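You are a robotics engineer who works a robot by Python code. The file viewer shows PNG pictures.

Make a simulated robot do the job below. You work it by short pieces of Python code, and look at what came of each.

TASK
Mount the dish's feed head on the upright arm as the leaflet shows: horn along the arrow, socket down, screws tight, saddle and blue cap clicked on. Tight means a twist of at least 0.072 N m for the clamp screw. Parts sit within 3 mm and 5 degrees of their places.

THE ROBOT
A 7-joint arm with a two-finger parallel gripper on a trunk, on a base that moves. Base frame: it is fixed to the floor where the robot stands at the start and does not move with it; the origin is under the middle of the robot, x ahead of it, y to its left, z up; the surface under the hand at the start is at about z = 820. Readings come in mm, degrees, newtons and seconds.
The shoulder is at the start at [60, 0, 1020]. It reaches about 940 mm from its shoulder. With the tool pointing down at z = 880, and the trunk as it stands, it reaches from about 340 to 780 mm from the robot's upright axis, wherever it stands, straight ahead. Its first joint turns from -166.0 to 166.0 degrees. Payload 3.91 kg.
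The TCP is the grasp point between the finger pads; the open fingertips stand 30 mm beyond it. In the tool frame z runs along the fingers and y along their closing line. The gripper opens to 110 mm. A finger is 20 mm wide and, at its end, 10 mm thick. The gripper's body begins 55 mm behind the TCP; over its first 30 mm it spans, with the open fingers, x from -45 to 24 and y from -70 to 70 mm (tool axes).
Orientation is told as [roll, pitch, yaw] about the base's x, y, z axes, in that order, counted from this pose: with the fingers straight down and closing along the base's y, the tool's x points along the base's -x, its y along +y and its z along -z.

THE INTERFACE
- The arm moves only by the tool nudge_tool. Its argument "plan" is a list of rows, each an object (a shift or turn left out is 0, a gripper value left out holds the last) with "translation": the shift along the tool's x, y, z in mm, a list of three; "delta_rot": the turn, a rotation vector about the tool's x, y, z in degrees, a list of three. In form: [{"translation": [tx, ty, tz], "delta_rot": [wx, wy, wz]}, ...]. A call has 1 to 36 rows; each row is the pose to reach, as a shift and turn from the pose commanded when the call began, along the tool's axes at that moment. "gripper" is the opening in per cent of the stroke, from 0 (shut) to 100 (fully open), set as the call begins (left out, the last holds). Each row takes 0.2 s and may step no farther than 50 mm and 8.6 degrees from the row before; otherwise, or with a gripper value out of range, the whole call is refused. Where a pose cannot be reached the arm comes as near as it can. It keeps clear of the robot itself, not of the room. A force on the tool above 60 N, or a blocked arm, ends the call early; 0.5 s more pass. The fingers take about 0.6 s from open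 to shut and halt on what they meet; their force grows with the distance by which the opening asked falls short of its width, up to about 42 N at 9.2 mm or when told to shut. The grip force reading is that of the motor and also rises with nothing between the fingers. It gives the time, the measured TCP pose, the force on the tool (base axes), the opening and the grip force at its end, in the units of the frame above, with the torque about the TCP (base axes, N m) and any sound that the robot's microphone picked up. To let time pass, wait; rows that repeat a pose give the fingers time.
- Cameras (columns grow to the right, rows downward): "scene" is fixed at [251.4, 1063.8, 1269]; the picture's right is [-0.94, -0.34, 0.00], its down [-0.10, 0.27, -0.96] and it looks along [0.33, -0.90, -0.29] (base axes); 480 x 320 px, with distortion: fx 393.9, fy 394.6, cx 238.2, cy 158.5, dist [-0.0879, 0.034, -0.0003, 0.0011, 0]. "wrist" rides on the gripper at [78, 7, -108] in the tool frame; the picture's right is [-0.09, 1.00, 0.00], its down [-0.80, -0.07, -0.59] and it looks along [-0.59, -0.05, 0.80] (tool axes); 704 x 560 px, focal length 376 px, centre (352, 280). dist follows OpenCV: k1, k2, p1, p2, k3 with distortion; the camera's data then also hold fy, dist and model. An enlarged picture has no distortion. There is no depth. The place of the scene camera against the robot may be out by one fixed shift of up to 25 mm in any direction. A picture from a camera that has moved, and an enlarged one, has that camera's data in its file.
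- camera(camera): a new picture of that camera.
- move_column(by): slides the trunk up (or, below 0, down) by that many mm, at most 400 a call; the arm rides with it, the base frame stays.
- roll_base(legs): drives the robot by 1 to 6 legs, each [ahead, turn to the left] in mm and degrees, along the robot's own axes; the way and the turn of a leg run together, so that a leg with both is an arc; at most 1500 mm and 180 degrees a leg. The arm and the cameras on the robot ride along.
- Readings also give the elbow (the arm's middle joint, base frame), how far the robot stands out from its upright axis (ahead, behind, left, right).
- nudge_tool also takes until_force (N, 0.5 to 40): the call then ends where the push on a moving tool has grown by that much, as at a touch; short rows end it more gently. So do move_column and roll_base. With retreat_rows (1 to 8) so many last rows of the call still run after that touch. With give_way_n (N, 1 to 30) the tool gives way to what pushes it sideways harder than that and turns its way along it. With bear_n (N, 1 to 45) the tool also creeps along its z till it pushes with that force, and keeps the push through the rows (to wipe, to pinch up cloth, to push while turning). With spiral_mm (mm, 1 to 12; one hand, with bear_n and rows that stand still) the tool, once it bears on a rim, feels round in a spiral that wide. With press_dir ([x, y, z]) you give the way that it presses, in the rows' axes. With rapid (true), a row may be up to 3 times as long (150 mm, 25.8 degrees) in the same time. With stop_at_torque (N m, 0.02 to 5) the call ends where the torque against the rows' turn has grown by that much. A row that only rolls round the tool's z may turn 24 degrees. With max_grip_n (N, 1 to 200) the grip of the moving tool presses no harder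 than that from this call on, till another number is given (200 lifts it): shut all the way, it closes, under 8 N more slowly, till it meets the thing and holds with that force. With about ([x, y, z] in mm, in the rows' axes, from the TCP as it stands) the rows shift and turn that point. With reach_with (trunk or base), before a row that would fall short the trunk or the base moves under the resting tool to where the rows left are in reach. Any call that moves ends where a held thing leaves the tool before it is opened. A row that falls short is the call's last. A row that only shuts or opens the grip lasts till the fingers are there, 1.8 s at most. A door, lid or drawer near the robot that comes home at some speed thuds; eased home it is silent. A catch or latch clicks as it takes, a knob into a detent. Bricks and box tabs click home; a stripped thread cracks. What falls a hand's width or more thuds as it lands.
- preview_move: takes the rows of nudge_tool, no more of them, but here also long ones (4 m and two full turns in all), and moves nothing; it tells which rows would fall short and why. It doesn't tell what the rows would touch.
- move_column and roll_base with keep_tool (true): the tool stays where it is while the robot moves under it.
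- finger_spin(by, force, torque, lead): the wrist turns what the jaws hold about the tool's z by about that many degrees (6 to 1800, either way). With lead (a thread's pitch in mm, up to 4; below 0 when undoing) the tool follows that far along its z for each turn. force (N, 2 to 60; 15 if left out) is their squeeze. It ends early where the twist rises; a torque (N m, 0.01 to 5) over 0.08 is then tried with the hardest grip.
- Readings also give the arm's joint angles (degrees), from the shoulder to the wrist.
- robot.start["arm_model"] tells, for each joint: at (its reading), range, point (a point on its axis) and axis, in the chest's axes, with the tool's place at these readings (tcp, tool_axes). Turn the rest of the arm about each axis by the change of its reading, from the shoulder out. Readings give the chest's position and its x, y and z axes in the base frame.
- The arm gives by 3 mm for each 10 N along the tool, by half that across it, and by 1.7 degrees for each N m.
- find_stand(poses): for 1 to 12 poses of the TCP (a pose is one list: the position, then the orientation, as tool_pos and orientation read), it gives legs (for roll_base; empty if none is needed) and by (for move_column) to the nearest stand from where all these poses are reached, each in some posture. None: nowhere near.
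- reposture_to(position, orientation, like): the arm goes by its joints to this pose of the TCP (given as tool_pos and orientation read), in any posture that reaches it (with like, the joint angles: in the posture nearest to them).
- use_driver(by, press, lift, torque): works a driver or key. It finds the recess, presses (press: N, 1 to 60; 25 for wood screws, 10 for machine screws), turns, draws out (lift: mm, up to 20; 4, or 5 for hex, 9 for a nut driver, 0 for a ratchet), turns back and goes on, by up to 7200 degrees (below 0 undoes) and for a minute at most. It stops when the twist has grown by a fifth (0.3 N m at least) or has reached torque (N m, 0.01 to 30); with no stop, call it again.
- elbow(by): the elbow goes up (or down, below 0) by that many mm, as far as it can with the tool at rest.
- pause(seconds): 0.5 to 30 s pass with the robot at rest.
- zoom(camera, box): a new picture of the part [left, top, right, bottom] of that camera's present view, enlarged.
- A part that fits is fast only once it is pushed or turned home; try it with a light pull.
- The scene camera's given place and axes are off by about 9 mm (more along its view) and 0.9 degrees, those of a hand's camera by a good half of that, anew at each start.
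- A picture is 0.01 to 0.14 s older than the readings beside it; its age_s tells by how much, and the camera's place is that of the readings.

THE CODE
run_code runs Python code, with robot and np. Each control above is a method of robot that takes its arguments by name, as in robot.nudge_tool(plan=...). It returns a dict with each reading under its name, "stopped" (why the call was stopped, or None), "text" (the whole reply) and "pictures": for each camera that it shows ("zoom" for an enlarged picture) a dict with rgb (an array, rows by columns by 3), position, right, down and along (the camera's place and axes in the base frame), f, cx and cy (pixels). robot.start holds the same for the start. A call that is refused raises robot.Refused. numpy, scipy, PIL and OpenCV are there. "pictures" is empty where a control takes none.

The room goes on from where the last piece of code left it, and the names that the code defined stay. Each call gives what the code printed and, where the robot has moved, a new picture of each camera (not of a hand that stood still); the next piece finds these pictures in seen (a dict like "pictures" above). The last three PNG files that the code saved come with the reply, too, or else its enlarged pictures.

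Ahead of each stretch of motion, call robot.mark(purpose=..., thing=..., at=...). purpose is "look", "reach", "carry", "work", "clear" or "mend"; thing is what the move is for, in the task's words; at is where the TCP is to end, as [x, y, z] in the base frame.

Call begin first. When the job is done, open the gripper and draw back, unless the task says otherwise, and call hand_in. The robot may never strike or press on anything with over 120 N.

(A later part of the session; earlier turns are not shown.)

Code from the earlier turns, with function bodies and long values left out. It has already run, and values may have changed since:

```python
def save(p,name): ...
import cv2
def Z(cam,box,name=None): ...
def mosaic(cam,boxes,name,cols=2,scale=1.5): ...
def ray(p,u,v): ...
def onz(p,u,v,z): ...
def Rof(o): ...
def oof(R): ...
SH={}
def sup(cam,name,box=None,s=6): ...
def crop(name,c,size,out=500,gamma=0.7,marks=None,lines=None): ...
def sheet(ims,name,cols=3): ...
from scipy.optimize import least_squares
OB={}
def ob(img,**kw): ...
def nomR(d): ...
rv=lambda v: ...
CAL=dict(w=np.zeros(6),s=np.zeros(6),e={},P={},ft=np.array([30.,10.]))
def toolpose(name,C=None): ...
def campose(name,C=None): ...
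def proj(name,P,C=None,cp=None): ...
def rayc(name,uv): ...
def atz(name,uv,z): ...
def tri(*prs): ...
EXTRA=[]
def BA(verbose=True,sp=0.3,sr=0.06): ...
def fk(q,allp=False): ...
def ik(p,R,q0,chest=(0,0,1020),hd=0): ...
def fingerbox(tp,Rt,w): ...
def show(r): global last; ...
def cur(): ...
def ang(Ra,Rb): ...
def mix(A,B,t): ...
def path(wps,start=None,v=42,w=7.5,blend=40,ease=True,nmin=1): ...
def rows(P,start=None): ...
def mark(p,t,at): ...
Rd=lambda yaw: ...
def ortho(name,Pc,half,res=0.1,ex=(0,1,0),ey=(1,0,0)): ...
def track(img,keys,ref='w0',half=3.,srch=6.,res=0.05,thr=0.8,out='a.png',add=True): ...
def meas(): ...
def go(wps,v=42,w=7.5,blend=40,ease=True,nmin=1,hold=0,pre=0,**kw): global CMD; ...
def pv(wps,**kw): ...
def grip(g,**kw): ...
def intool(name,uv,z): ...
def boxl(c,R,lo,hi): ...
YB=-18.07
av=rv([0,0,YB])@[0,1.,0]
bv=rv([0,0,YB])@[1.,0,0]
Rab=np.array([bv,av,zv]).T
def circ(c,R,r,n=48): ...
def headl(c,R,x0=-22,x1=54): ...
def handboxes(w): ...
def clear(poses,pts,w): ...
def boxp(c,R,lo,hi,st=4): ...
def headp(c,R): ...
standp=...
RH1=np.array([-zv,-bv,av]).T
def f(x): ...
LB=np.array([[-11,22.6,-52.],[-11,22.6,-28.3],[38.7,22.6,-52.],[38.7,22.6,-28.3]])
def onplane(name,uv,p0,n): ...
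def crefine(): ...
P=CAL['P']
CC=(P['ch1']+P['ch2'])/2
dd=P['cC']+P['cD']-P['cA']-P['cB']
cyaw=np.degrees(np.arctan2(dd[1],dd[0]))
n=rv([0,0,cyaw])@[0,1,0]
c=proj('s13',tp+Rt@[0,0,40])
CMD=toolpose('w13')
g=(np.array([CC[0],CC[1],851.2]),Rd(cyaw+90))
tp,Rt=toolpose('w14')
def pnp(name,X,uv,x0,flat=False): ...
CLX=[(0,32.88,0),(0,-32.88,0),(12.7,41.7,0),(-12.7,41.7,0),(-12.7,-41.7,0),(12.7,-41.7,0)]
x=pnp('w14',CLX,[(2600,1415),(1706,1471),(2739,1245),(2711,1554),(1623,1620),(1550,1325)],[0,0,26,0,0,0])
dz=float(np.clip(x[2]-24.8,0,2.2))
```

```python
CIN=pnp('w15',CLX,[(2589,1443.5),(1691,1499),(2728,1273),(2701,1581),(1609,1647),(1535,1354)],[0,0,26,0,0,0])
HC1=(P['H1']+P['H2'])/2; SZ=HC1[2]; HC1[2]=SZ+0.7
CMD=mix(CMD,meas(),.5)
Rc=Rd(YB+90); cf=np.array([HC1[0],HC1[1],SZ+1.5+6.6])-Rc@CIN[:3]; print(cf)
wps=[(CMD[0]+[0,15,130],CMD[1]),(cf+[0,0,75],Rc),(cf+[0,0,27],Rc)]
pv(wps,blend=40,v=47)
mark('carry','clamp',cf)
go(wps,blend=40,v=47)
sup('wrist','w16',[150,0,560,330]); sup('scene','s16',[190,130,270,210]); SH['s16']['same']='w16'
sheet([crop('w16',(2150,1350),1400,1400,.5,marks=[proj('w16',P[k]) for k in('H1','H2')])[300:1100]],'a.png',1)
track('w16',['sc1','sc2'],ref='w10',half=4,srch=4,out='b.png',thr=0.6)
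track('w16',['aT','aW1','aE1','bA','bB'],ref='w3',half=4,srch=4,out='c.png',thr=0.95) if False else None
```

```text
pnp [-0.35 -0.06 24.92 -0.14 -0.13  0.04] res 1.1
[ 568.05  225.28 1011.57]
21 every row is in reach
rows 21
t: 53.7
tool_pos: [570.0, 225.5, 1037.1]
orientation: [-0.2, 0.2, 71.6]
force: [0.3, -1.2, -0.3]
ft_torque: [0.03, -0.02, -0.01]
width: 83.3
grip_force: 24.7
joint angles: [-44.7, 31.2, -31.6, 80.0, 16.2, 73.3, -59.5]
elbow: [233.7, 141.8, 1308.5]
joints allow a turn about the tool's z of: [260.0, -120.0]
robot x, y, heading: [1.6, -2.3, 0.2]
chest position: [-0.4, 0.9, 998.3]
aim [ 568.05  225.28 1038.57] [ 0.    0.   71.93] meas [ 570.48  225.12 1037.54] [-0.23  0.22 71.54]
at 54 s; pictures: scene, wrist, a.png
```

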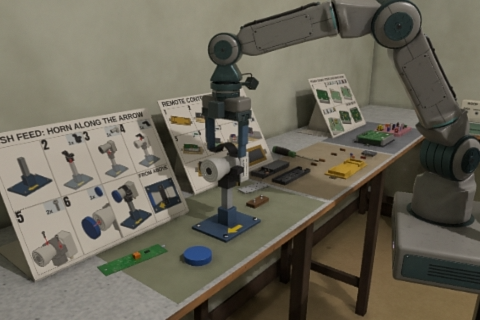

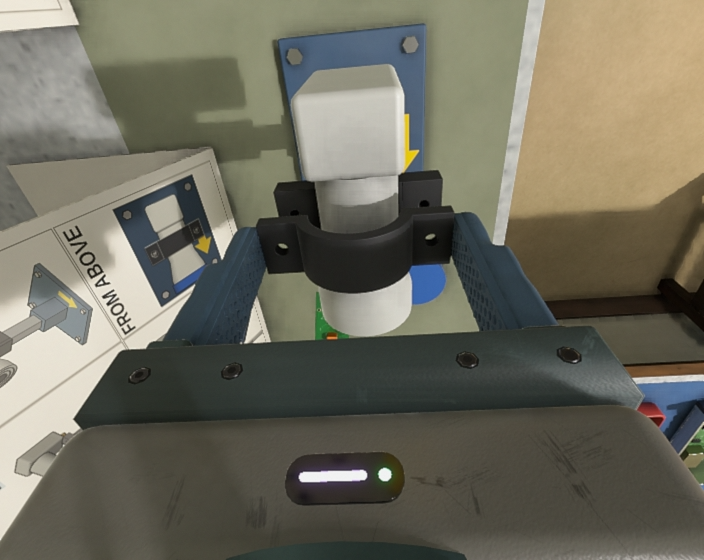

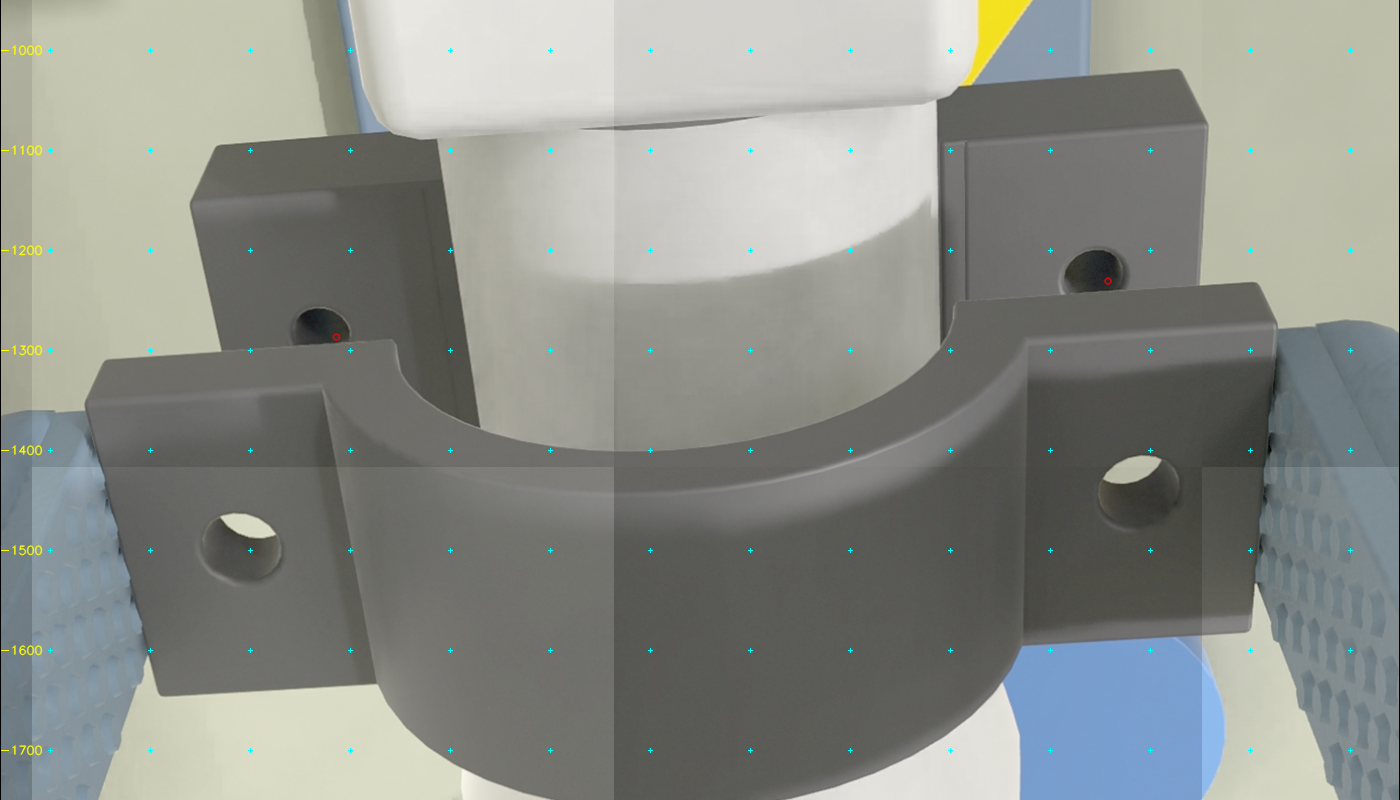

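```python
ob('w16',H1=(2545,1225),H2=(1771,1283))
track('w16',['aW1','aE1'],ref='w3',half=3,srch=4,out='c.png',thr=0.95)
BA(['H1','H2'],sp=0.7,sr=0.12); P=CAL['P']; HC1=(P['H1']+P['H2'])/2; SZ=HC1[2]; HC1[2]=SZ+0.7
for uv in [(2660,1072),(1638,1152)]: print((atz('w16',uv,SZ)-HC1)@Rab)
dd=P['H2']-P['H1']; print(np.degrees(np.arctan2(dd[1],dd[0])))
CMD=toolpose('w16'); print(CMD[0],oof(CMD[1]))
cf=np.array([HC1[0],HC1[1],SZ+1.5+6.6])-Rc@CIN[:3]
go([(cf+[0,0,20],Rc),(cf+[0,0,4],Rc)],v=9,blend=4)
sup('wrist','w17',[150,0,560,330]); CAL['e']['w17']=CAL['e']['w16'].copy()
SP=lambda: [HC1+Rab@[x,-12.7,z-0.7] for x in(-41.7,41.7) for z in (0,-12)]
sheet([crop('w17',(2150,1350),1400,1400,.5,marks=[proj('w17',q) for q in SP()])[400:1100]],'a.png',1)
```

```text
aW1 0.99 [ 0.8 -0.8] [2517.72  900.75]
aE1 0.99 [ 0.75 -0.75] [2454.64  683.23]
cost 64.1 n 234 
w [ 6.23 -0.65 -9.78  0.42  0.49 -0.45] [0.23 0.24 0.36 0.06 0.07 0.06] 
s [-10.51 -15.25  -3.04   0.04   0.56   0.27] [1.08 1.24 1.13 0.05 0.07 0.05] [29.29  9.62]
w0 [ 0.68  0.49  0.28 -0.04  0.06 -0.03]
w1 [-0.05  0.99 -0.2   0.21  0.12  0.14]
w10 [-0.29 -1.14  0.16 -0.05  0.05  0.02]
w11 [ 0.92 -1.37  0.2  -0.1  -0.06  0.01]
w12 [ 0.58 -1.7  -0.3  -0.02 -0.01  0.  ]
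w13 [-0.24  0.74  0.2  -0.   -0.01  0.06]
w16 [-0.75  0.79 -0.2  -0.03 -0.02 -0.03]
w2 [ 0.14 -0.53 -0.38 -0.03 -0.01  0.02]
w3 [-0.28  0.44  0.76 -0.04 -0.1   0.02]
w4 [-0.56  0.14  0.14 -0.03 -0.09 -0.08]
w5 [ 0.12  0.18 -0.26  0.02 -0.03 -0.08]
w6 [-0.12  0.11 -0.33  0.    0.   -0.  ]
res w0 pA [-0.26  2.16]
H1 [537.11 235.67 978.58] [0.33 0.35 0.44]
H2 [599.67 215.15 978.58] [0.34 0.35 0.45]
[-41.8  -12.56  -0.7 ]
[ 41.86 -12.66  -0.7 ]
-18.161046479705906
[ 569.94  225.75 1037.53] [-0.28  0.24 71.49]
rows 5
t: 54.9
tool_pos: [568.1, 224.5, 1014.6]
orientation: [0.1, -0.2, 72.4]
force: [0.3, 0.8, 0.3]
ft_torque: [-0.01, -0.01, -0.04]
width: 83.3
grip_force: 25.1
joint angles: [-44.2, 31.7, -30.7, 82.8, 16.8, 70.0, -60.8]
elbow: [235.8, 145.5, 1306.1]
joints allow a turn about the tool's z of: [260.0, -120.0]
robot x, y, heading: [1.6, -2.3, 0.2]
chest position: [-0.3, 1.0, 998.3]
aim [ 568.23  225.1  1015.6 ] [ 0.    0.   71.93] meas [ 567.89  225.51 1014.31] [ 0.1  -0.21 72.3 ]
at 55 s; pictures: scene, wrist, c.png, a.png
```

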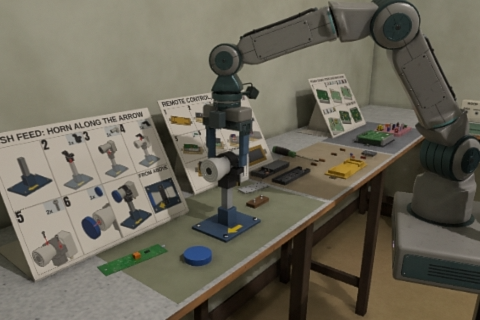

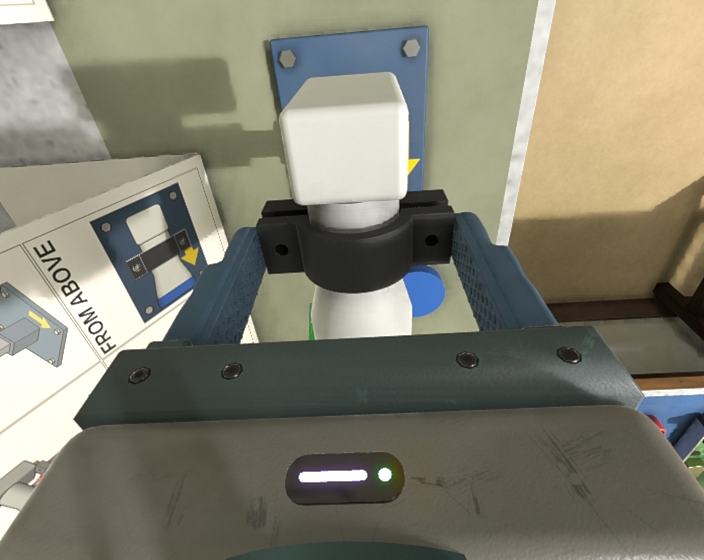

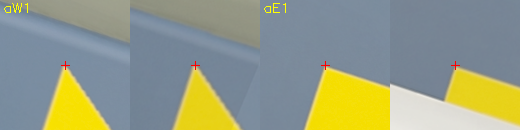

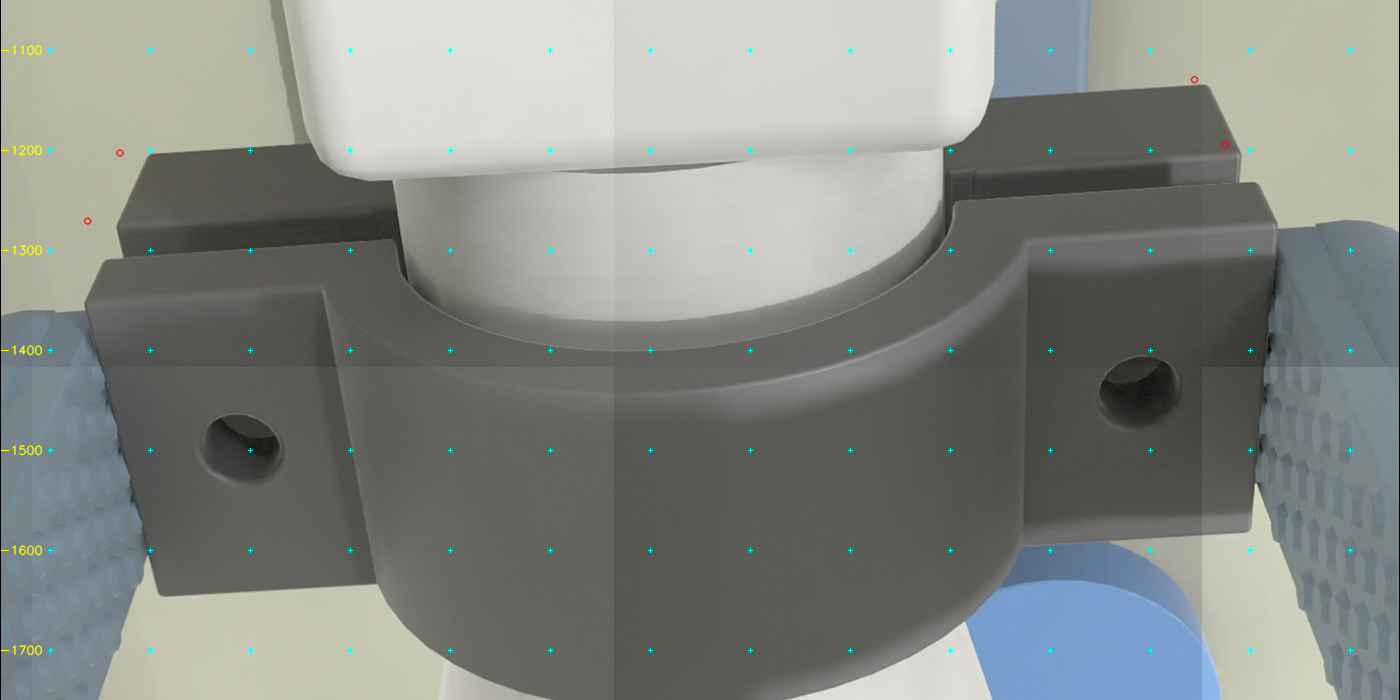

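```python
def locate(name,W,uv,sp=1.5,sr=0.12):
    def f(e):
        CAL['e'][name]=e; return np.concatenate([(proj(name,np.array(W))-np.array(uv)).ravel(),e/np.array([sp]*3+[sr]*3)])
    s=least_squares(f,np.zeros(6)); CAL['e'][name]=s.x; print('locate',s.x,'res',s.fun[:-6].round(1))
SK=[atz('w16',(2660,1072),SZ),atz('w16',(1638,1152),SZ)]
SK+=[onplane('w16',(2631,1017),SK[0],av),onplane('w16',(1666,1096),SK[1],av)]; print((np.array(SK)-HC1)@Rab)
OB[('w16','bA2')]=proj('w16',P['bA']); OB[('w16','bD2')]=proj('w16',P['bD']); CAL['P']['bA2']=P['bA'].copy(); CAL['P']['bD2']=P['bD'].copy()
track('w17',['aW1','bA2','bD2'],ref='w16',half=7,srch=4,out='c.png',thr=0.7)
locate('w17',SK+[P['bA2'],P['bD2']],[(2693,1203),(1566,1275),(2659,1133),(1599,1204),OB[('w17','bA2')],OB[('w17','bD2')]])
tp,Rt=toolpose('w17')
print([(tp+Rt@(CIN[:3]+rv(CIN[3:])@q)-HC1)@Rab for q in np.array(CLX[:2])],oof(Rt))
for k in [k for k in OB if k[0]=='w17']: OB.pop(k)
```

```text
[[-41.8  -12.56  -0.7 ]
 [ 41.86 -12.66  -0.7 ]
 [-41.7  -12.56 -13.5 ]
 [ 41.66 -12.66 -13.01]]
aW1 1.0 [-1.15  1.15] [2518.53  954.33]
bA2 1.0 [-1.15  1.55] [2473.34  287.09]
bD2 1.0 [-1.6   1.65] [1725.53  348.56]
locate [ 0.38 -0.89  1.5  -0.03 -0.05  0.05] res [ 0.3 -0.6 -0.4 -0.5 -0.2  0.3  0.3  1.1 -0.1  0.3  0.1 -0.5]
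[array([-32.93,  -0.16,  11.59]), array([32.83,  0.24, 11.39])] [ 0.04 -0.2  72.31]
at 55 s; pictures: c.png
```

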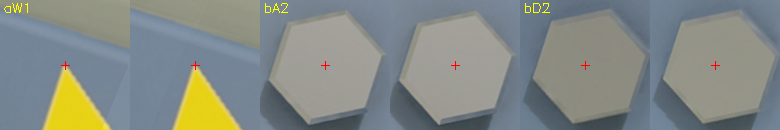

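```python
go([(CMD[0]+[0,0,-6],rv([0,0,-0.2])@CMD[1])],v=2,ease=False,until_force=2)
sup('wrist','w18',[150,0,560,330]); CAL['e']['w18']=CAL['e']['w17'].copy()
sheet([crop('w18',(2150,1350),1400,1400,.5,marks=[proj('w18',q) for q in SK])[400:1100]],'a.png',1)
track('w18',['aW1','bA2','bD2'],ref='w16',half=7,srch=4,out='c.png',thr=0.7)
```

```text
rows 3
t: 56.2
tool_pos: [566.6, 224.1, 1011.7]
orientation: [0.1, -0.1, 72.4]
force: [0.5, 0.2, 1.2]
ft_torque: [0.01, 0.04, -0.02]
width: 83.3
grip_force: 24.6
joint angles: [-44.2, 31.7, -30.5, 83.3, 16.8, 69.5, -60.9]
elbow: [237.0, 145.1, 1307.1]
joints allow a turn about the tool's z of: [260.0, -130.0]
robot x, y, heading: [1.6, -2.3, 0.2]
chest position: [-0.4, 0.9, 998.3]
stopped in row 3: the force on the tool changed by as much as was asked; the commanded pose now lies on the row's line, as far along as the tool got
aim [ 568.23  225.1  1009.6 ] [ 0.    0.   71.73] meas [ 566.91  224.31 1011.1 ] [ 0.08 -0.16 72.35]
aW1 1.0 [-0.45 -0.5 ] [2522.   971.9]
bA2 1.0 [-0.3 -0.7] [2476.19  301.57]
bD2 1.0 [-0.15 -0.55] [1721.97  363.54]
at 56 s; pictures: scene, wrist, a.png, c.png
```

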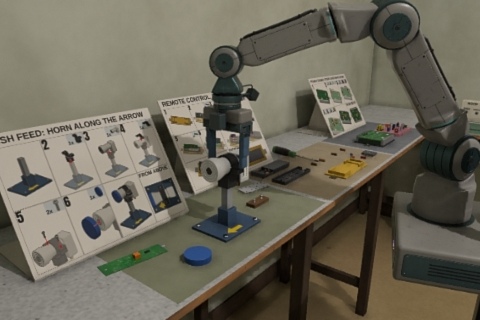

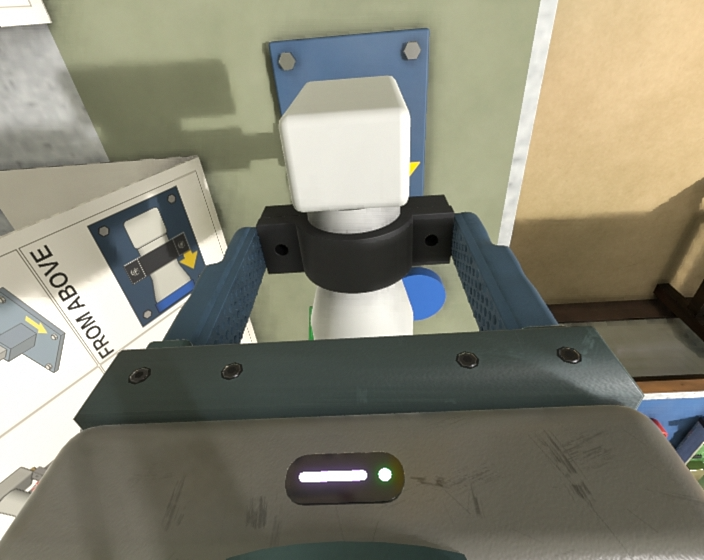

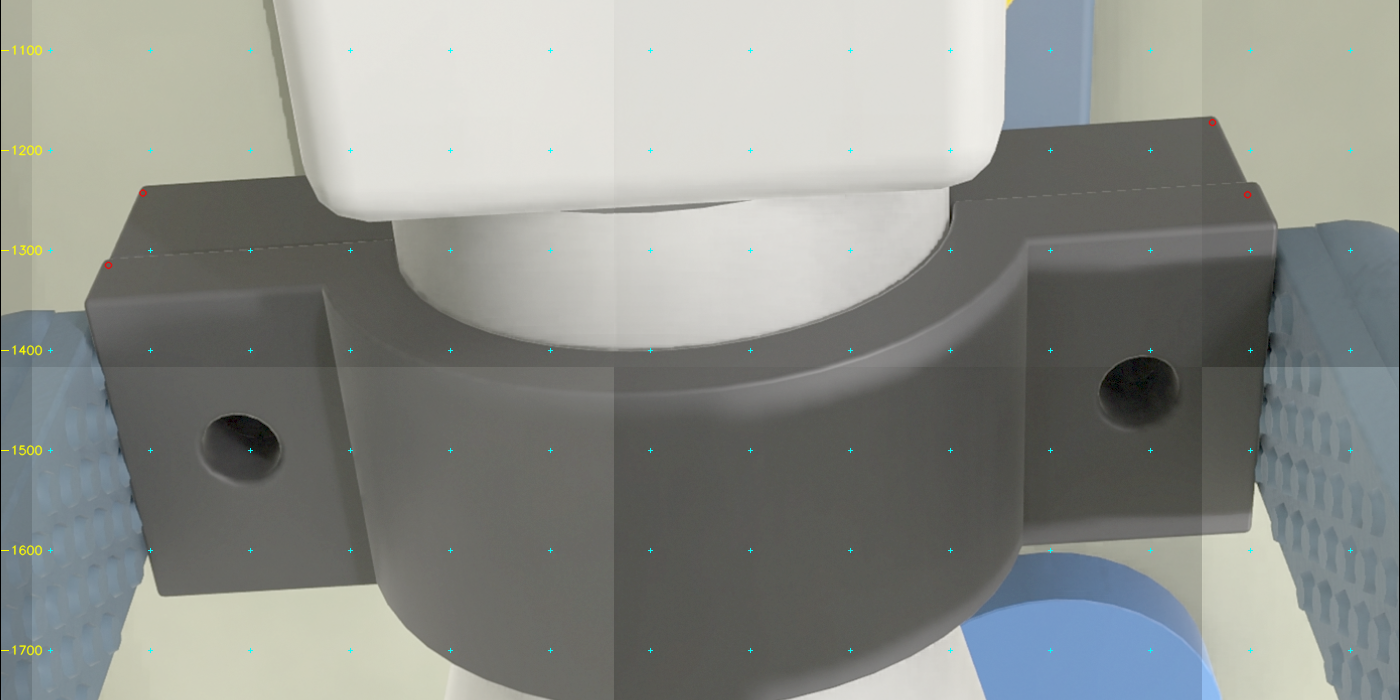

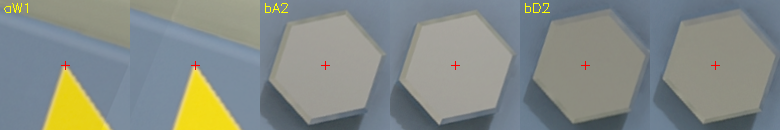

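```python
locate('w18',SK[2:]+[P['bA2'],P['bD2']],[(2667,1164.5),(1592,1236),OB[('w18','bA2')],OB[('w18','bD2')]])
tp,Rt=toolpose('w18')
print([(tp+Rt@(CIN[:3]+rv(CIN[3:])@q)-HC1)@Rab for q in np.array(CLX[:2])],oof(Rt))
for k in [k for k in OB if k[0]=='w18']: OB.pop(k)
sup('scene','s18',[190,130,270,210])
sheet([crop('s18',(1365,985),240,1200,.45)],'a.png',1)
```

```text
locate [ 0.87 -0.14  1.03 -0.06  0.   -0.01] res [-0.1 -0.3  0.1  0.5  0.2  0.4 -0.1 -0.6]
[array([-32.95,  -1.04,   7.79]), array([32.8 , -0.64,  7.56])] [ 0.06 -0.12 72.31]
at 56 s; pictures: a.png
```

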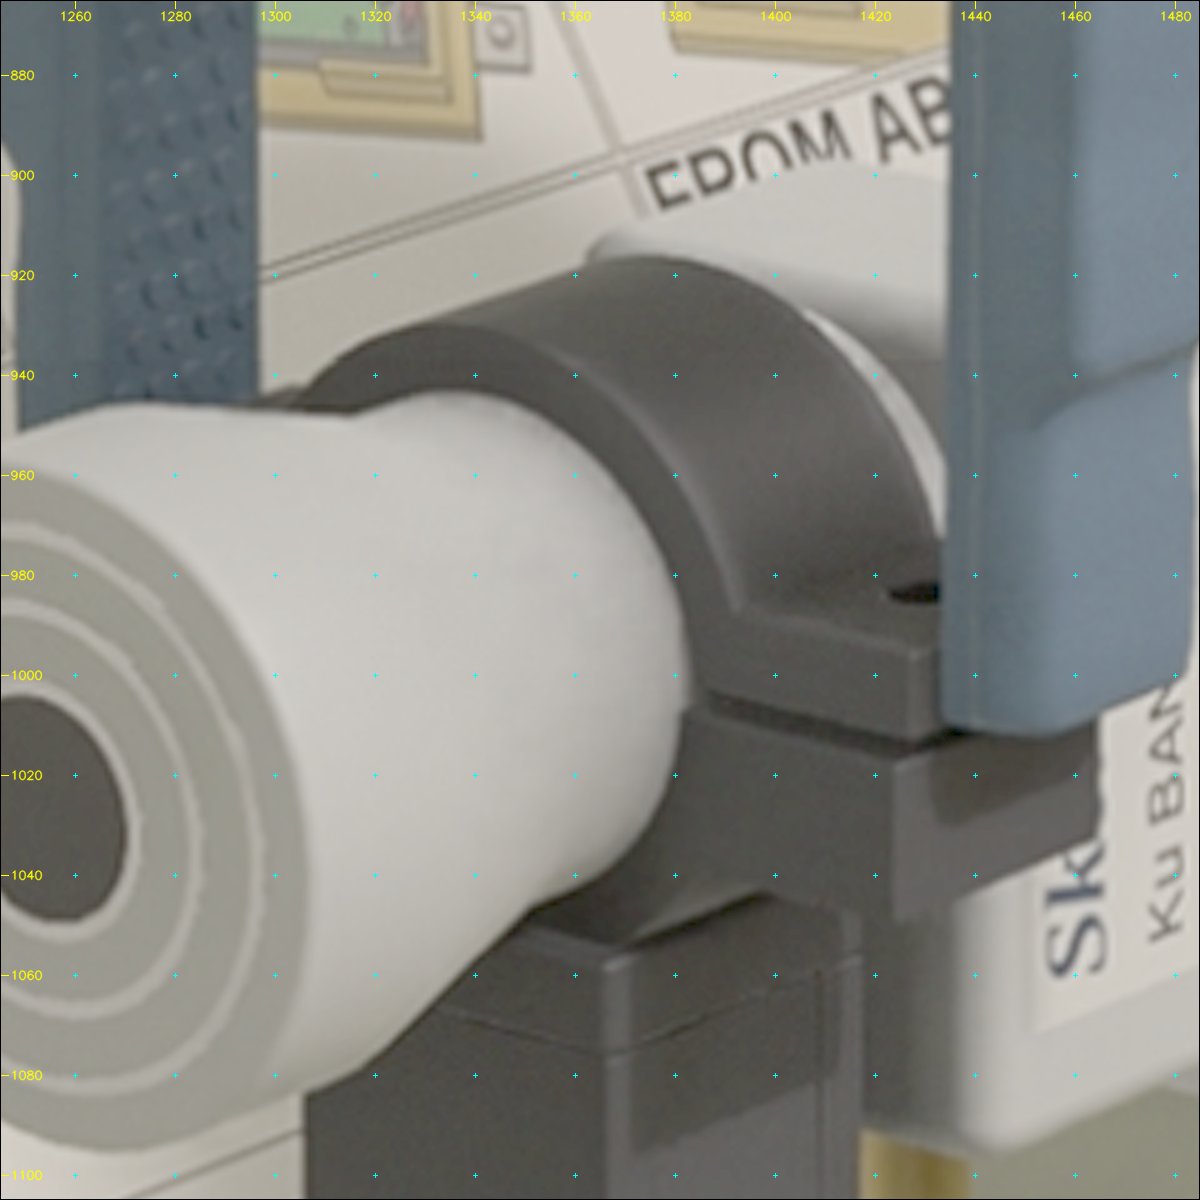

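```python
def blob(name,c,r=30,dark=True):
    x0,y0=int(c[0]-r),int(c[1]-r); g=SH[name]['rgb'][y0:y0+2*r,x0:x0+2*r].astype(float).mean(2)
    v=g[r-3:r+3,r-3:r+3].mean(); t=(v+np.median(g[g>v*1.5]))/2
    n,l=cv2.connectedComponents((g<t).astype(np.uint8)); m=l==l[r,r]; ys,xs=np.nonzero(m); return np.array([xs.mean()+x0+.5,ys.mean()+y0+.5])
for n in ('s11','s12','s16','s18'):
    c=blob(n,(1252,1027)); print(n,c,(onplane(n,c,HC1,bv)-HC1)@Rab)
L=headl(HC1,RH1,x1=50)
sheet([crop(n,proj(n,HC1-35*av),1100,750,1.3,lines=[proj(n,l) for l in L]) for n in('w16','w18')]+[crop(n,(1450,1010),260,750,.7,lines=[proj(n,l) for l in L],marks=proj(n,HC1+LB@RH1.T)) for n in('s16','s18')],'a.png',2)
```

```text
s11 [1249.39 1027.89] [ 0.   65.4   0.13]
s12 [1252.79 1026.69] [-0.   63.52  0.11]
s16 [1252.8  1026.67] [-0.   63.51  0.12]
s18 [1253.23 1026.79] [ 0.   63.28  0.01]
at 56 s; pictures: a.png
```

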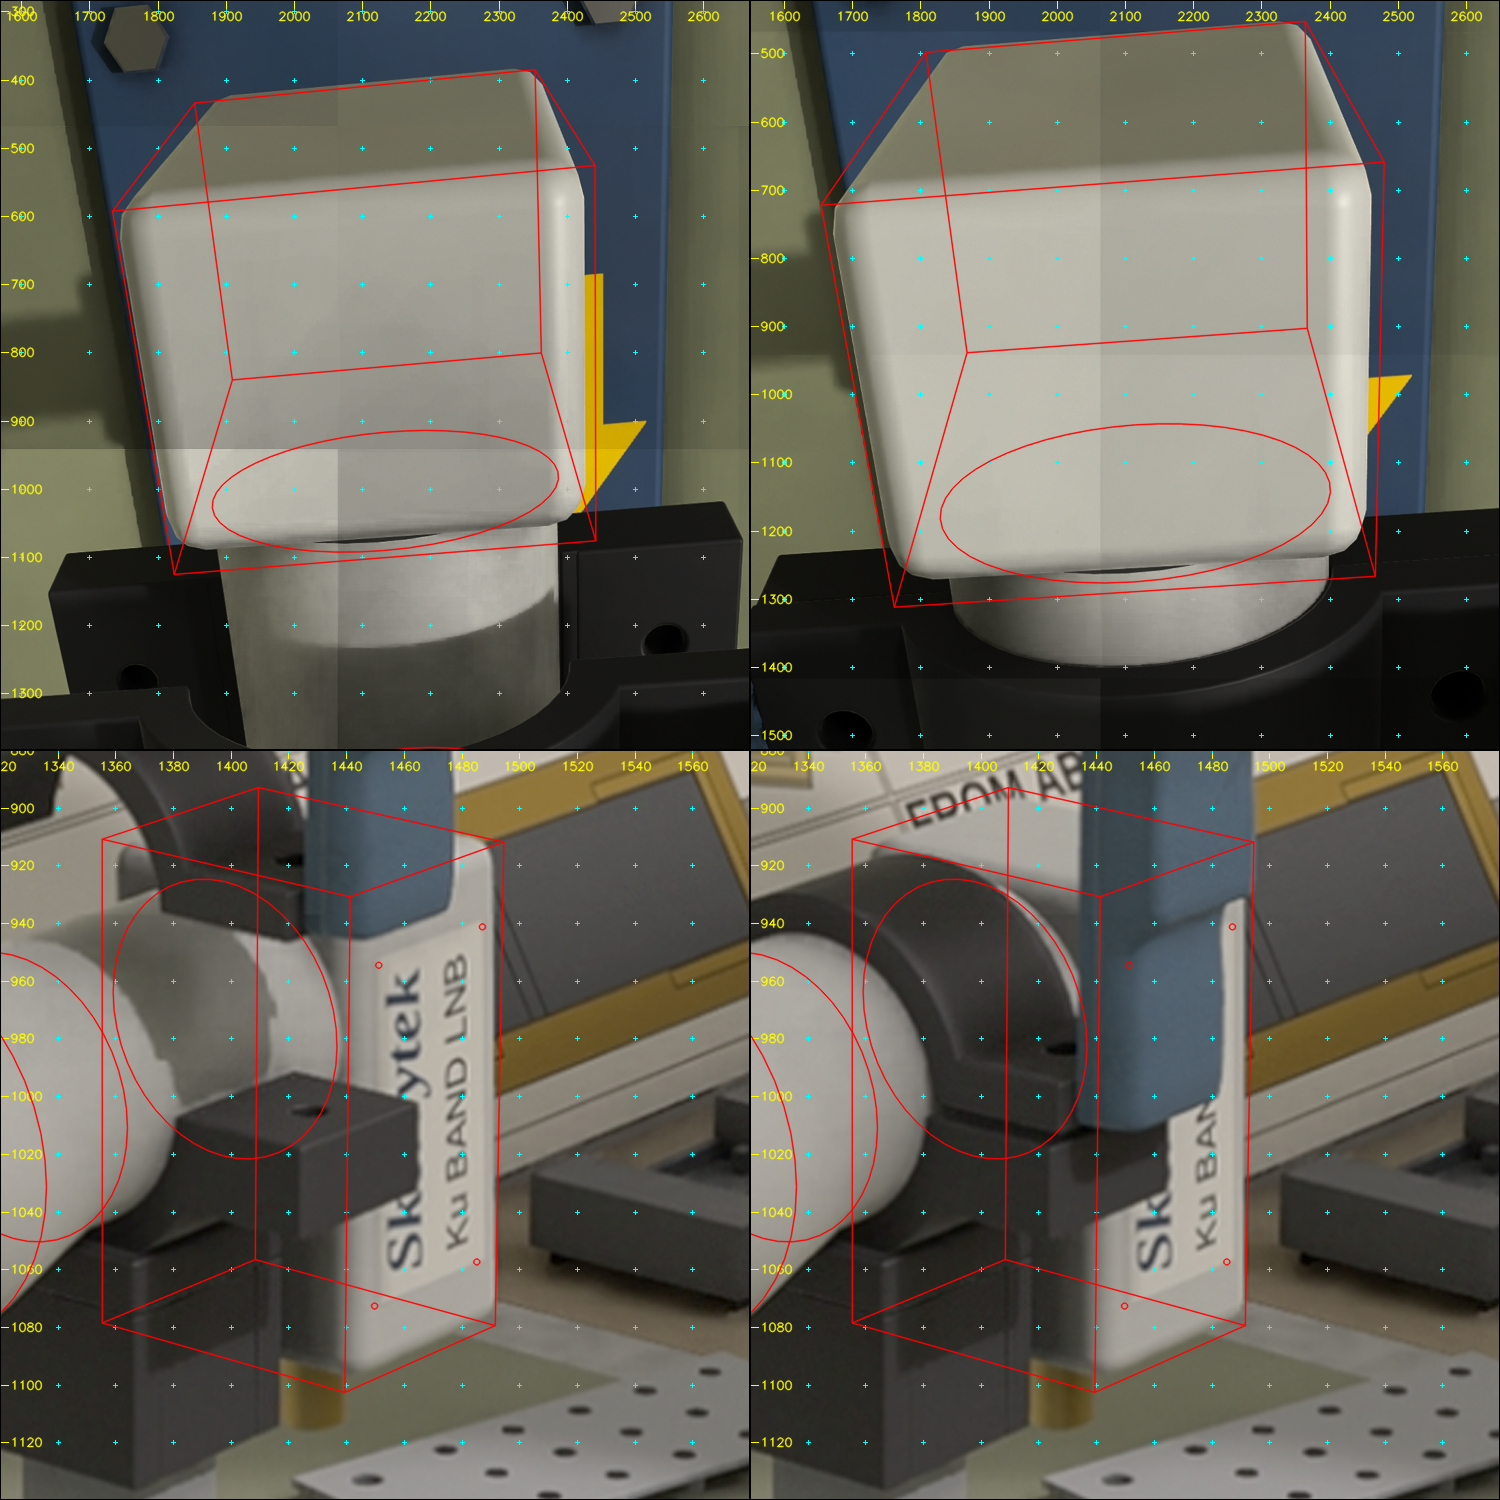

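```python
def corner(name,c,ref,rc,r=22,s=25):
    g=lambda n,c,r: cv2.getRectSubPix(cv2.cvtColor(SH[n]['rgb'],cv2.COLOR_RGB2GRAY),(2*r+1,2*r+1),(float(c[0]-.5),float(c[1]-.5))).astype(np.float32)
    m=cv2.matchTemplate(g(name,c,r+s),g(ref,rc,r),cv2.TM_CCOEFF_NORMED); _,mx,_,l=cv2.minMaxLoc(m); print('corner',round(mx,2),end=' ')
    return np.array(c)+np.array(l)-s
def clampcheck(n,prev):
    sup('wrist',n,[200,20,500,300]); CAL['e'][n]=CAL['e'][prev].copy()
    track(n,['bA2','bD2'],ref='w16',half=7,srch=4,out='c.png',thr=0.7)
    uv=[corner(n,proj(n,SK[2]),'w18',(2667,1164.5)),corner(n,proj(n,SK[3]),'w18',(1592,1236))]
    locate(n,SK[2:]+[P['bA2'],P['bD2']],uv+[OB.pop((n,'bA2')),OB.pop((n,'bD2'))])
    for c in [(2728,1273),(2701,1581),(1609,1647),(1535,1354)]:
        print((atz(n,corner(n,c,'w18',c),HC1[2]+7.6)-HC1)@Rab)
    tp,Rt=toolpose(n); print([(tp+Rt@(CIN[:3]+rv(CIN[3:])@q)-HC1)@Rab for q in np.array(CLX[:2])],oof(Rt))
    sheet([crop(n,(2150,1350),1400,1400,.5,marks=[proj(n,q) for q in SK+[P['H1']+[0,0,8.3],P['H2']+[0,0,8.3]]])[400:1100]],'a.png',1)
go([(CMD[0]+1.0*av,rv([0,0,-0.25])@CMD[1])],ease=False,hold=1)
clampcheck('w19','w18')
```

```text
rows 2
t: 56.7
tool_pos: [567.2, 225.0, 1011.1]
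orientation: [0.1, 0.0, 71.8]
force: [0.9, -0.7, 0.4]
ft_torque: [-0.03, -0.03, 0.0]
width: 83.3
grip_force: 24.7
joint angles: [-44.3, 31.8, -30.6, 83.3, 16.8, 69.5, -60.3]
elbow: [235.7, 143.6, 1302.6]
joints allow a turn about the tool's z of: [260.0, -130.0]
robot x, y, heading: [1.6, -2.3, 0.2]
chest position: [-0.3, 0.9, 998.3]
aim [ 567.22  225.26 1011.1 ] [ 0.08 -0.16 72.1 ] meas [ 567.52  225.38 1011.36] [-0.01 -0.03 71.86]
bA2 1.0 [0.7 0. ] [2471.63  291.86]
bD2 1.0 [0.9 0.1] [1717.33  361.24]
corner 0.99 corner 0.91 locate [ 0.28 -0.53  0.61  0.05  0.05 -0.02] res [-0.1 -0.8 -0.2  0.8  0.2  0.7  0.2 -0.7]
corner 1.0 [-42.09 -12.55   7.6 ]
corner 1.0 [-42.07  12.96   7.6 ]
corner 1.0 [41.57 12.68  7.6 ]
corner 1.0 [ 41.41 -12.77   7.6 ]
[array([-33.14,  -0.07,   7.97]), array([32.62, -0.19,  7.8 ])] [ 0.01 -0.08 71.86]
at 57 s; pictures: scene, wrist, c.png, a.png
```

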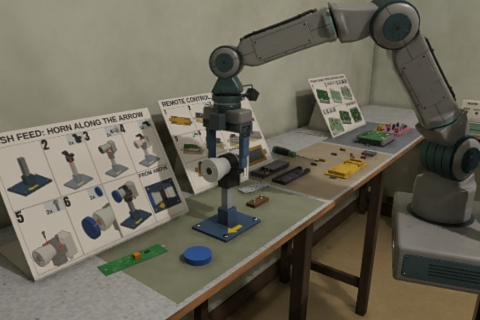

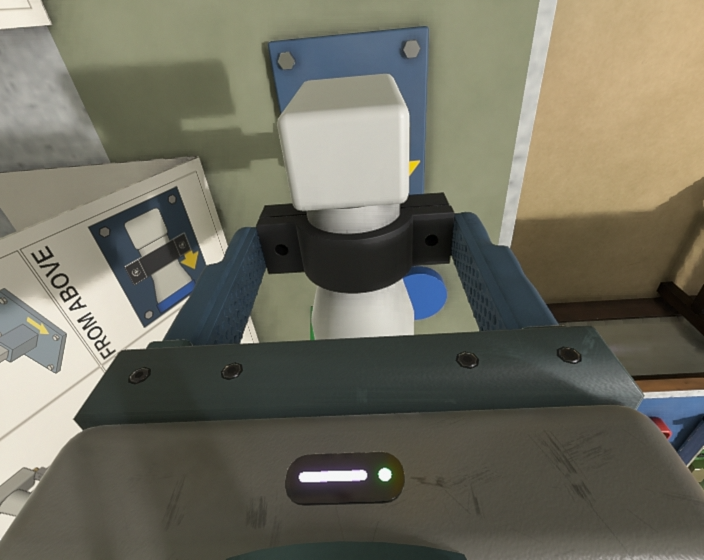

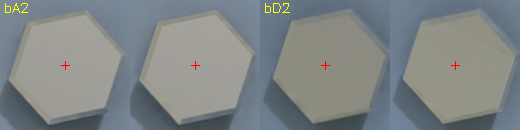

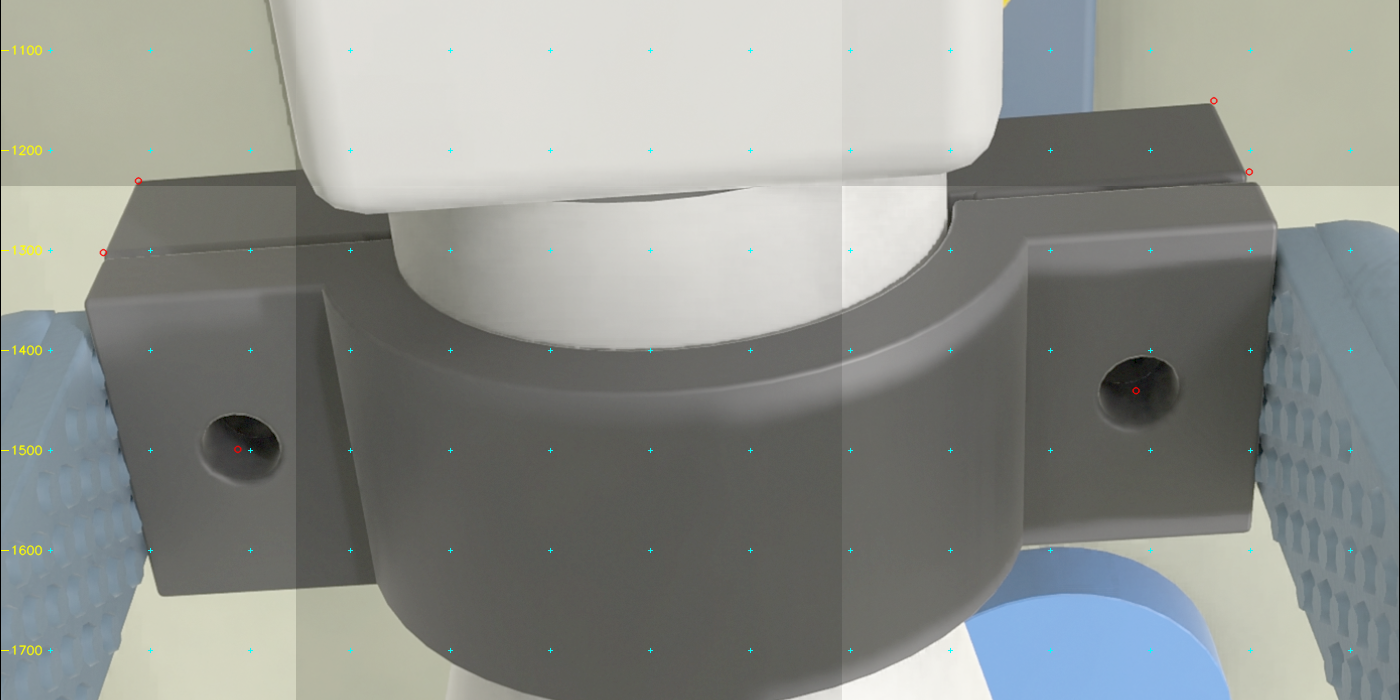

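```python
mark('clear','clamp',CMD[0]+[0,0,50])
grip(85)
sup('wrist','w20',[200,20,500,300]); CAL['e']['w20']=CAL['e']['w19'].copy()
YS=YB+28; Rs=Rd(YS); OFF=5.0
g=P['sc2']+[0,0,25.6]-Rs@[OFF,0,0]; print(g)
wps=[(CMD[0]+[0,0,62],CMD[1]),(np.array([g[0],g[1],1045]),Rs),(g+[0,0,14],Rs)]
asm=np.vstack([headp(HC1,RH1),standp,boxp(HC1,Rab,(-42,-13,0),(42,13,8)),boxp(HC1,Rab,(-20,-13,0),(20,13,25.5))])
print(clear(path(wps,CMD,v=5,blend=35)[6:],asm,94))
go(wps[:1],v=35,ease=False)
mark('reach','clamp screw',g)
go(wps[1:],blend=45,gripper=18)
sup('wrist','w21',[0,0,704,340]); sup('scene','s21',[190,130,290,220]); SH['s21']['same']='w21'
track('w21',['k1','k2','k3','k4','k5','k6','aE1','aE2'],ref='w3',half=4,srch=4,out='b.png',thr=0.95)
sheet([crop('w21',proj('w21',P['sc2']),500,750,.7,marks=[proj('w21',P['sc2'])]),crop('s21',(1365,985),240,750,.45)],'a.png',2)
```

```text
t: 57.6
tool_pos: [568.0, 225.9, 1012.1]
orientation: [0.1, 0.0, 71.8]
force: [-0.4, -0.2, 0.5]
mean force: [0.32, -0.1, 0.25]
ft_torque: [0.03, -0.04, 0.02]
width: 93.2
grip_force: 0.1
joint angles: [-44.3, 31.8, -30.6, 83.3, 16.8, 69.5, -60.3]
elbow: [235.7, 143.6, 1302.6]
joints allow a turn about the tool's z of: [260.0, -130.0]
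robot x, y, heading: [1.6, -2.3, 0.2]
chest position: [-0.3, 1.0, 998.3]
[548.74  85.19 865.21]
[ 3.63 28.63 71.27 38.9  24.62 42.62 19.   21.67]
rows 2
t: 58.5
tool_pos: [566.3, 225.6, 1072.3]
orientation: [0.1, 0.0, 71.8]
force: [0.4, 0.2, 0.4]
ft_torque: [-0.01, 0.01, 0.0]
width: 93.2
grip_force: 0.0
joint angles: [-43.8, 29.3, -30.5, 76.7, 14.9, 77.9, -58.5]
elbow: [229.2, 134.3, 1316.6]
joints allow a turn about the tool's z of: [260.0, -120.0]
robot x, y, heading: [1.6, -2.3, 0.2]
chest position: [-0.2, 1.0, 998.3]
aim [ 567.22  225.26 1073.1 ] [ 0.08 -0.16 72.1 ] meas [ 566.07  227.24 1072.55] [ 0.11 -0.03 71.85]
rows 14
t: 61.7
tool_pos: [547.5, 84.3, 880.1]
orientation: [0.0, 0.1, 9.8]
force: [-0.8, 0.5, 0.6]
ft_torque: [0.0, -0.01, 0.02]
width: 21.6
grip_force: 0.1
joint angles: [-39.0, 36.0, -38.8, 105.6, 29.2, 48.9, -24.1]
elbow: [268.5, 137.9, 1290.9]
joints allow a turn about the tool's z of: [220.0, -220.0]
robot x, y, heading: [1.6, -2.3, 0.2]
chest position: [-0.4, 0.9, 998.2]
aim [548.74  85.19 879.21] [0.   0.   9.93] meas [546.67  85.44 880.26] [-0.02  0.17  9.8 ]
k1 0.98 [-0.55  0.6 ] [ 262.64 1151.12]
k2 1.0 [-0.55  0.7 ] [ 202.75 1399.75]
k3 1.0 [-0.65  0.95] [1234.32 1664.63]
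k4 0.91 [-0.6   0.95] [1139.5  1822.63]
k5 1.0 [-0.65  0.95] [ 931.73 1743.98]
k6 0.99 [-0.6  0.8] [ 626.87 1473.65]
aE1 0.97 [-0.95  1.45] [3958.7  1209.17]
aE2 0.97 [-0.85  1.45] [3834.33 1333.71]
at 62 s; pictures: scene, wrist, b.png, a.png
```

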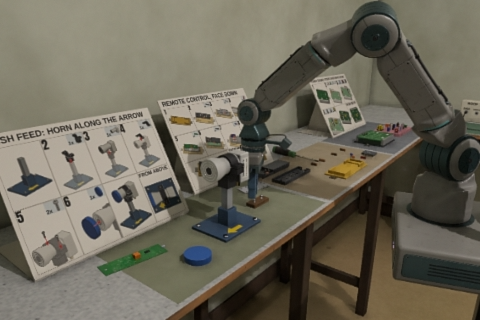

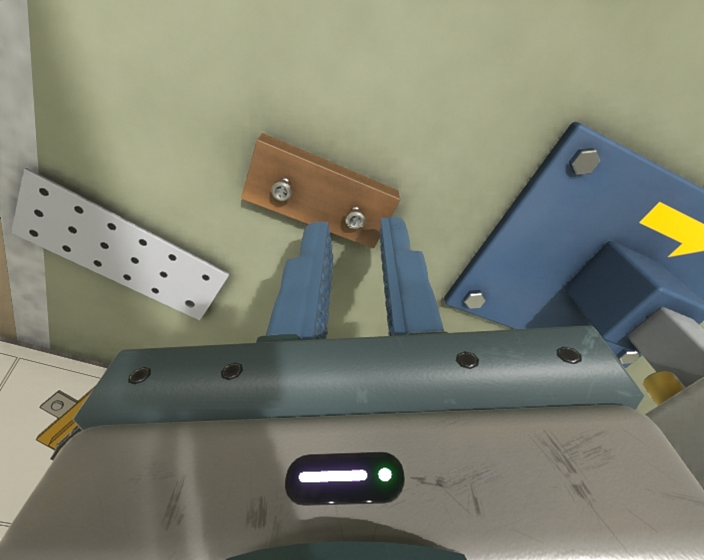

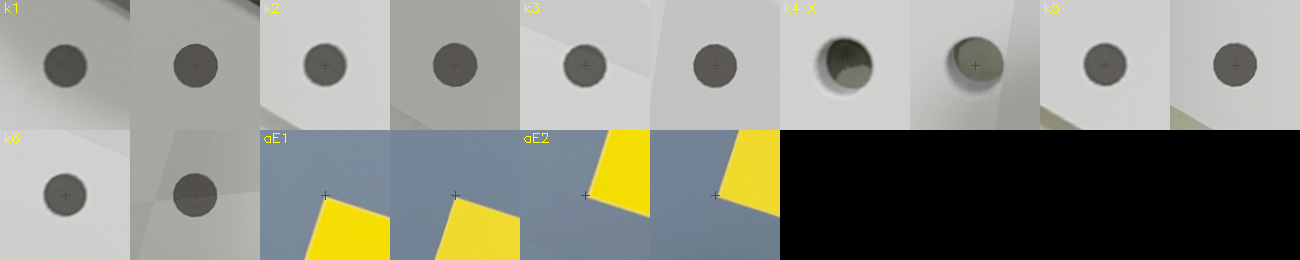

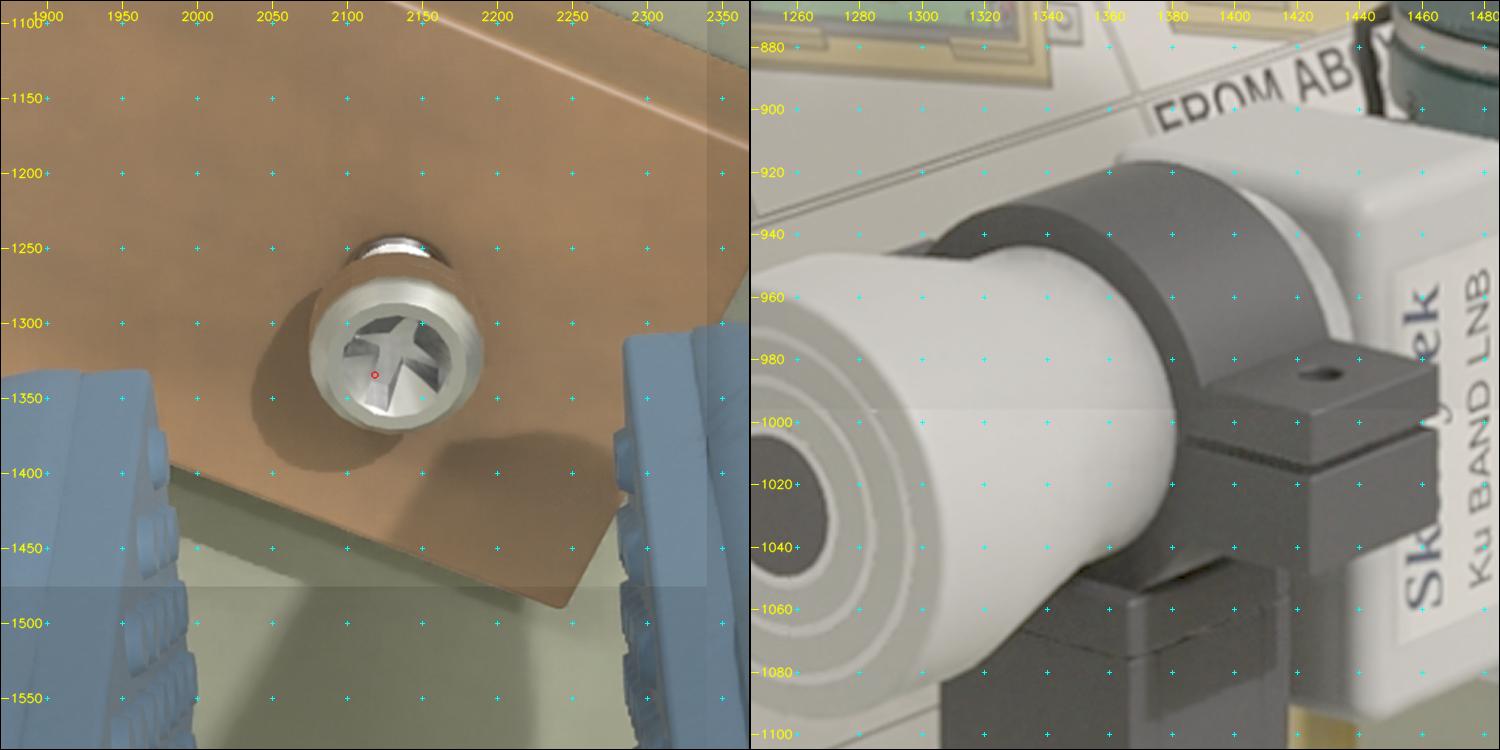

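```python
ob('w21',sc2=(2133.5,1328.5))
for k in [('w16','bA2'),('w16','bD2')]: OBX=globals().setdefault('OBX',{}); OBX[k]=OB.pop(k)
PK={k:P[k].copy() for k in('bA2','bD2')}
BA(['H1','H2','sc1','sc2','wA'],sp=0.7,sr=0.12); P=CAL['P']
c=blob('s21',(1252,1027)); print(c,(onplane('s21',c,HC1,bv)-HC1)@Rab)
tp,Rt=toolpose('w21'); print(Rt.T@(P['sc2']-tp))
g=P['sc2']+[0,0,25.6]-Rs@[OFF,0,0]
print(clear([(tp,Rt)],asm,20),clear([(g+[0,0,z],Rs) for z in range(0,160,5)],asm,20))
print(intool('w21',(75*6,415*6),-70),intool('w21',(645*6,398*6),-70))
sheet([crop('s21',proj('s21',P['sc2']),120,750,.6,marks=[proj('s21',P['sc2']-[0,0,z]) for z in (0,4,9)],lines=[proj('s21',l) for l in fingerbox(tp,Rt,21.6)]),crop('w6',(3028,1330),200,750,.6,marks=[proj('w6',P['sc2']-[0,0,z]) for z in (0,1,2,3,4,5)])],'a.png',2)
```

```text
cost 66.4 n 250 
w [ 6.22 -0.67 -9.79  0.42  0.49 -0.45] [0.22 0.23 0.36 0.06 0.07 0.06] 
s [-10.71 -15.33  -2.77   0.05   0.57   0.28] [1.08 1.23 1.11 0.05 0.07 0.05] [29.27  9.62]
w0 [ 0.69  0.55  0.32 -0.04  0.08 -0.02]
w1 [-0.1   1.09 -0.17  0.22  0.13  0.15]
w10 [-0.38 -1.05  0.16 -0.05  0.05  0.03]
w11 [ 0.83 -1.28  0.22 -0.1  -0.05  0.01]
w12 [ 0.46 -1.61 -0.29 -0.02 -0.01  0.  ]
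w13 [-0.23  0.86  0.17  0.   -0.01  0.07]
w16 [-0.85  0.88 -0.14 -0.02 -0.01 -0.03]
w2 [ 0.07 -0.44 -0.33 -0.02 -0.01  0.02]
w21 [ 0.76 -0.88 -0.35 -0.01 -0.06 -0.05]
w3 [-0.37  0.56  0.81 -0.04 -0.08  0.03]
w4 [-0.68  0.26  0.19 -0.02 -0.07 -0.07]
w5 [ 0.03  0.25 -0.22  0.03 -0.02 -0.07]
w6 [-0.12  0.17 -0.28  0.    0.   -0.  ]
res w0 pA [-0.27  2.17]
H1 [537.   235.77 978.66] [0.32 0.34 0.43]
H2 [599.56 215.25 978.65] [0.34 0.34 0.44]
sc1 [532.6   50.31 839.69] [0.29 0.31 0.44]
sc2 [543.71  84.49 839.72] [0.3  0.3  0.43]
wA [513.18  38.88 830.57] [0.35 0.36 0.46]
[1252.81 1026.75] [-0.   63.39  0.1 ]
[ 3.3   0.06 40.25]
[  3.53  28.52  71.58  39.46 102.37  87.9   79.79  54.82] [ 3.46 28.46 71.15 25.49 87.42 87.42 59.46 54.13]
[ 18.79 -58.55 -70.  ] [ 16.26  58.87 -70.  ]
at 62 s; pictures: a.png
```

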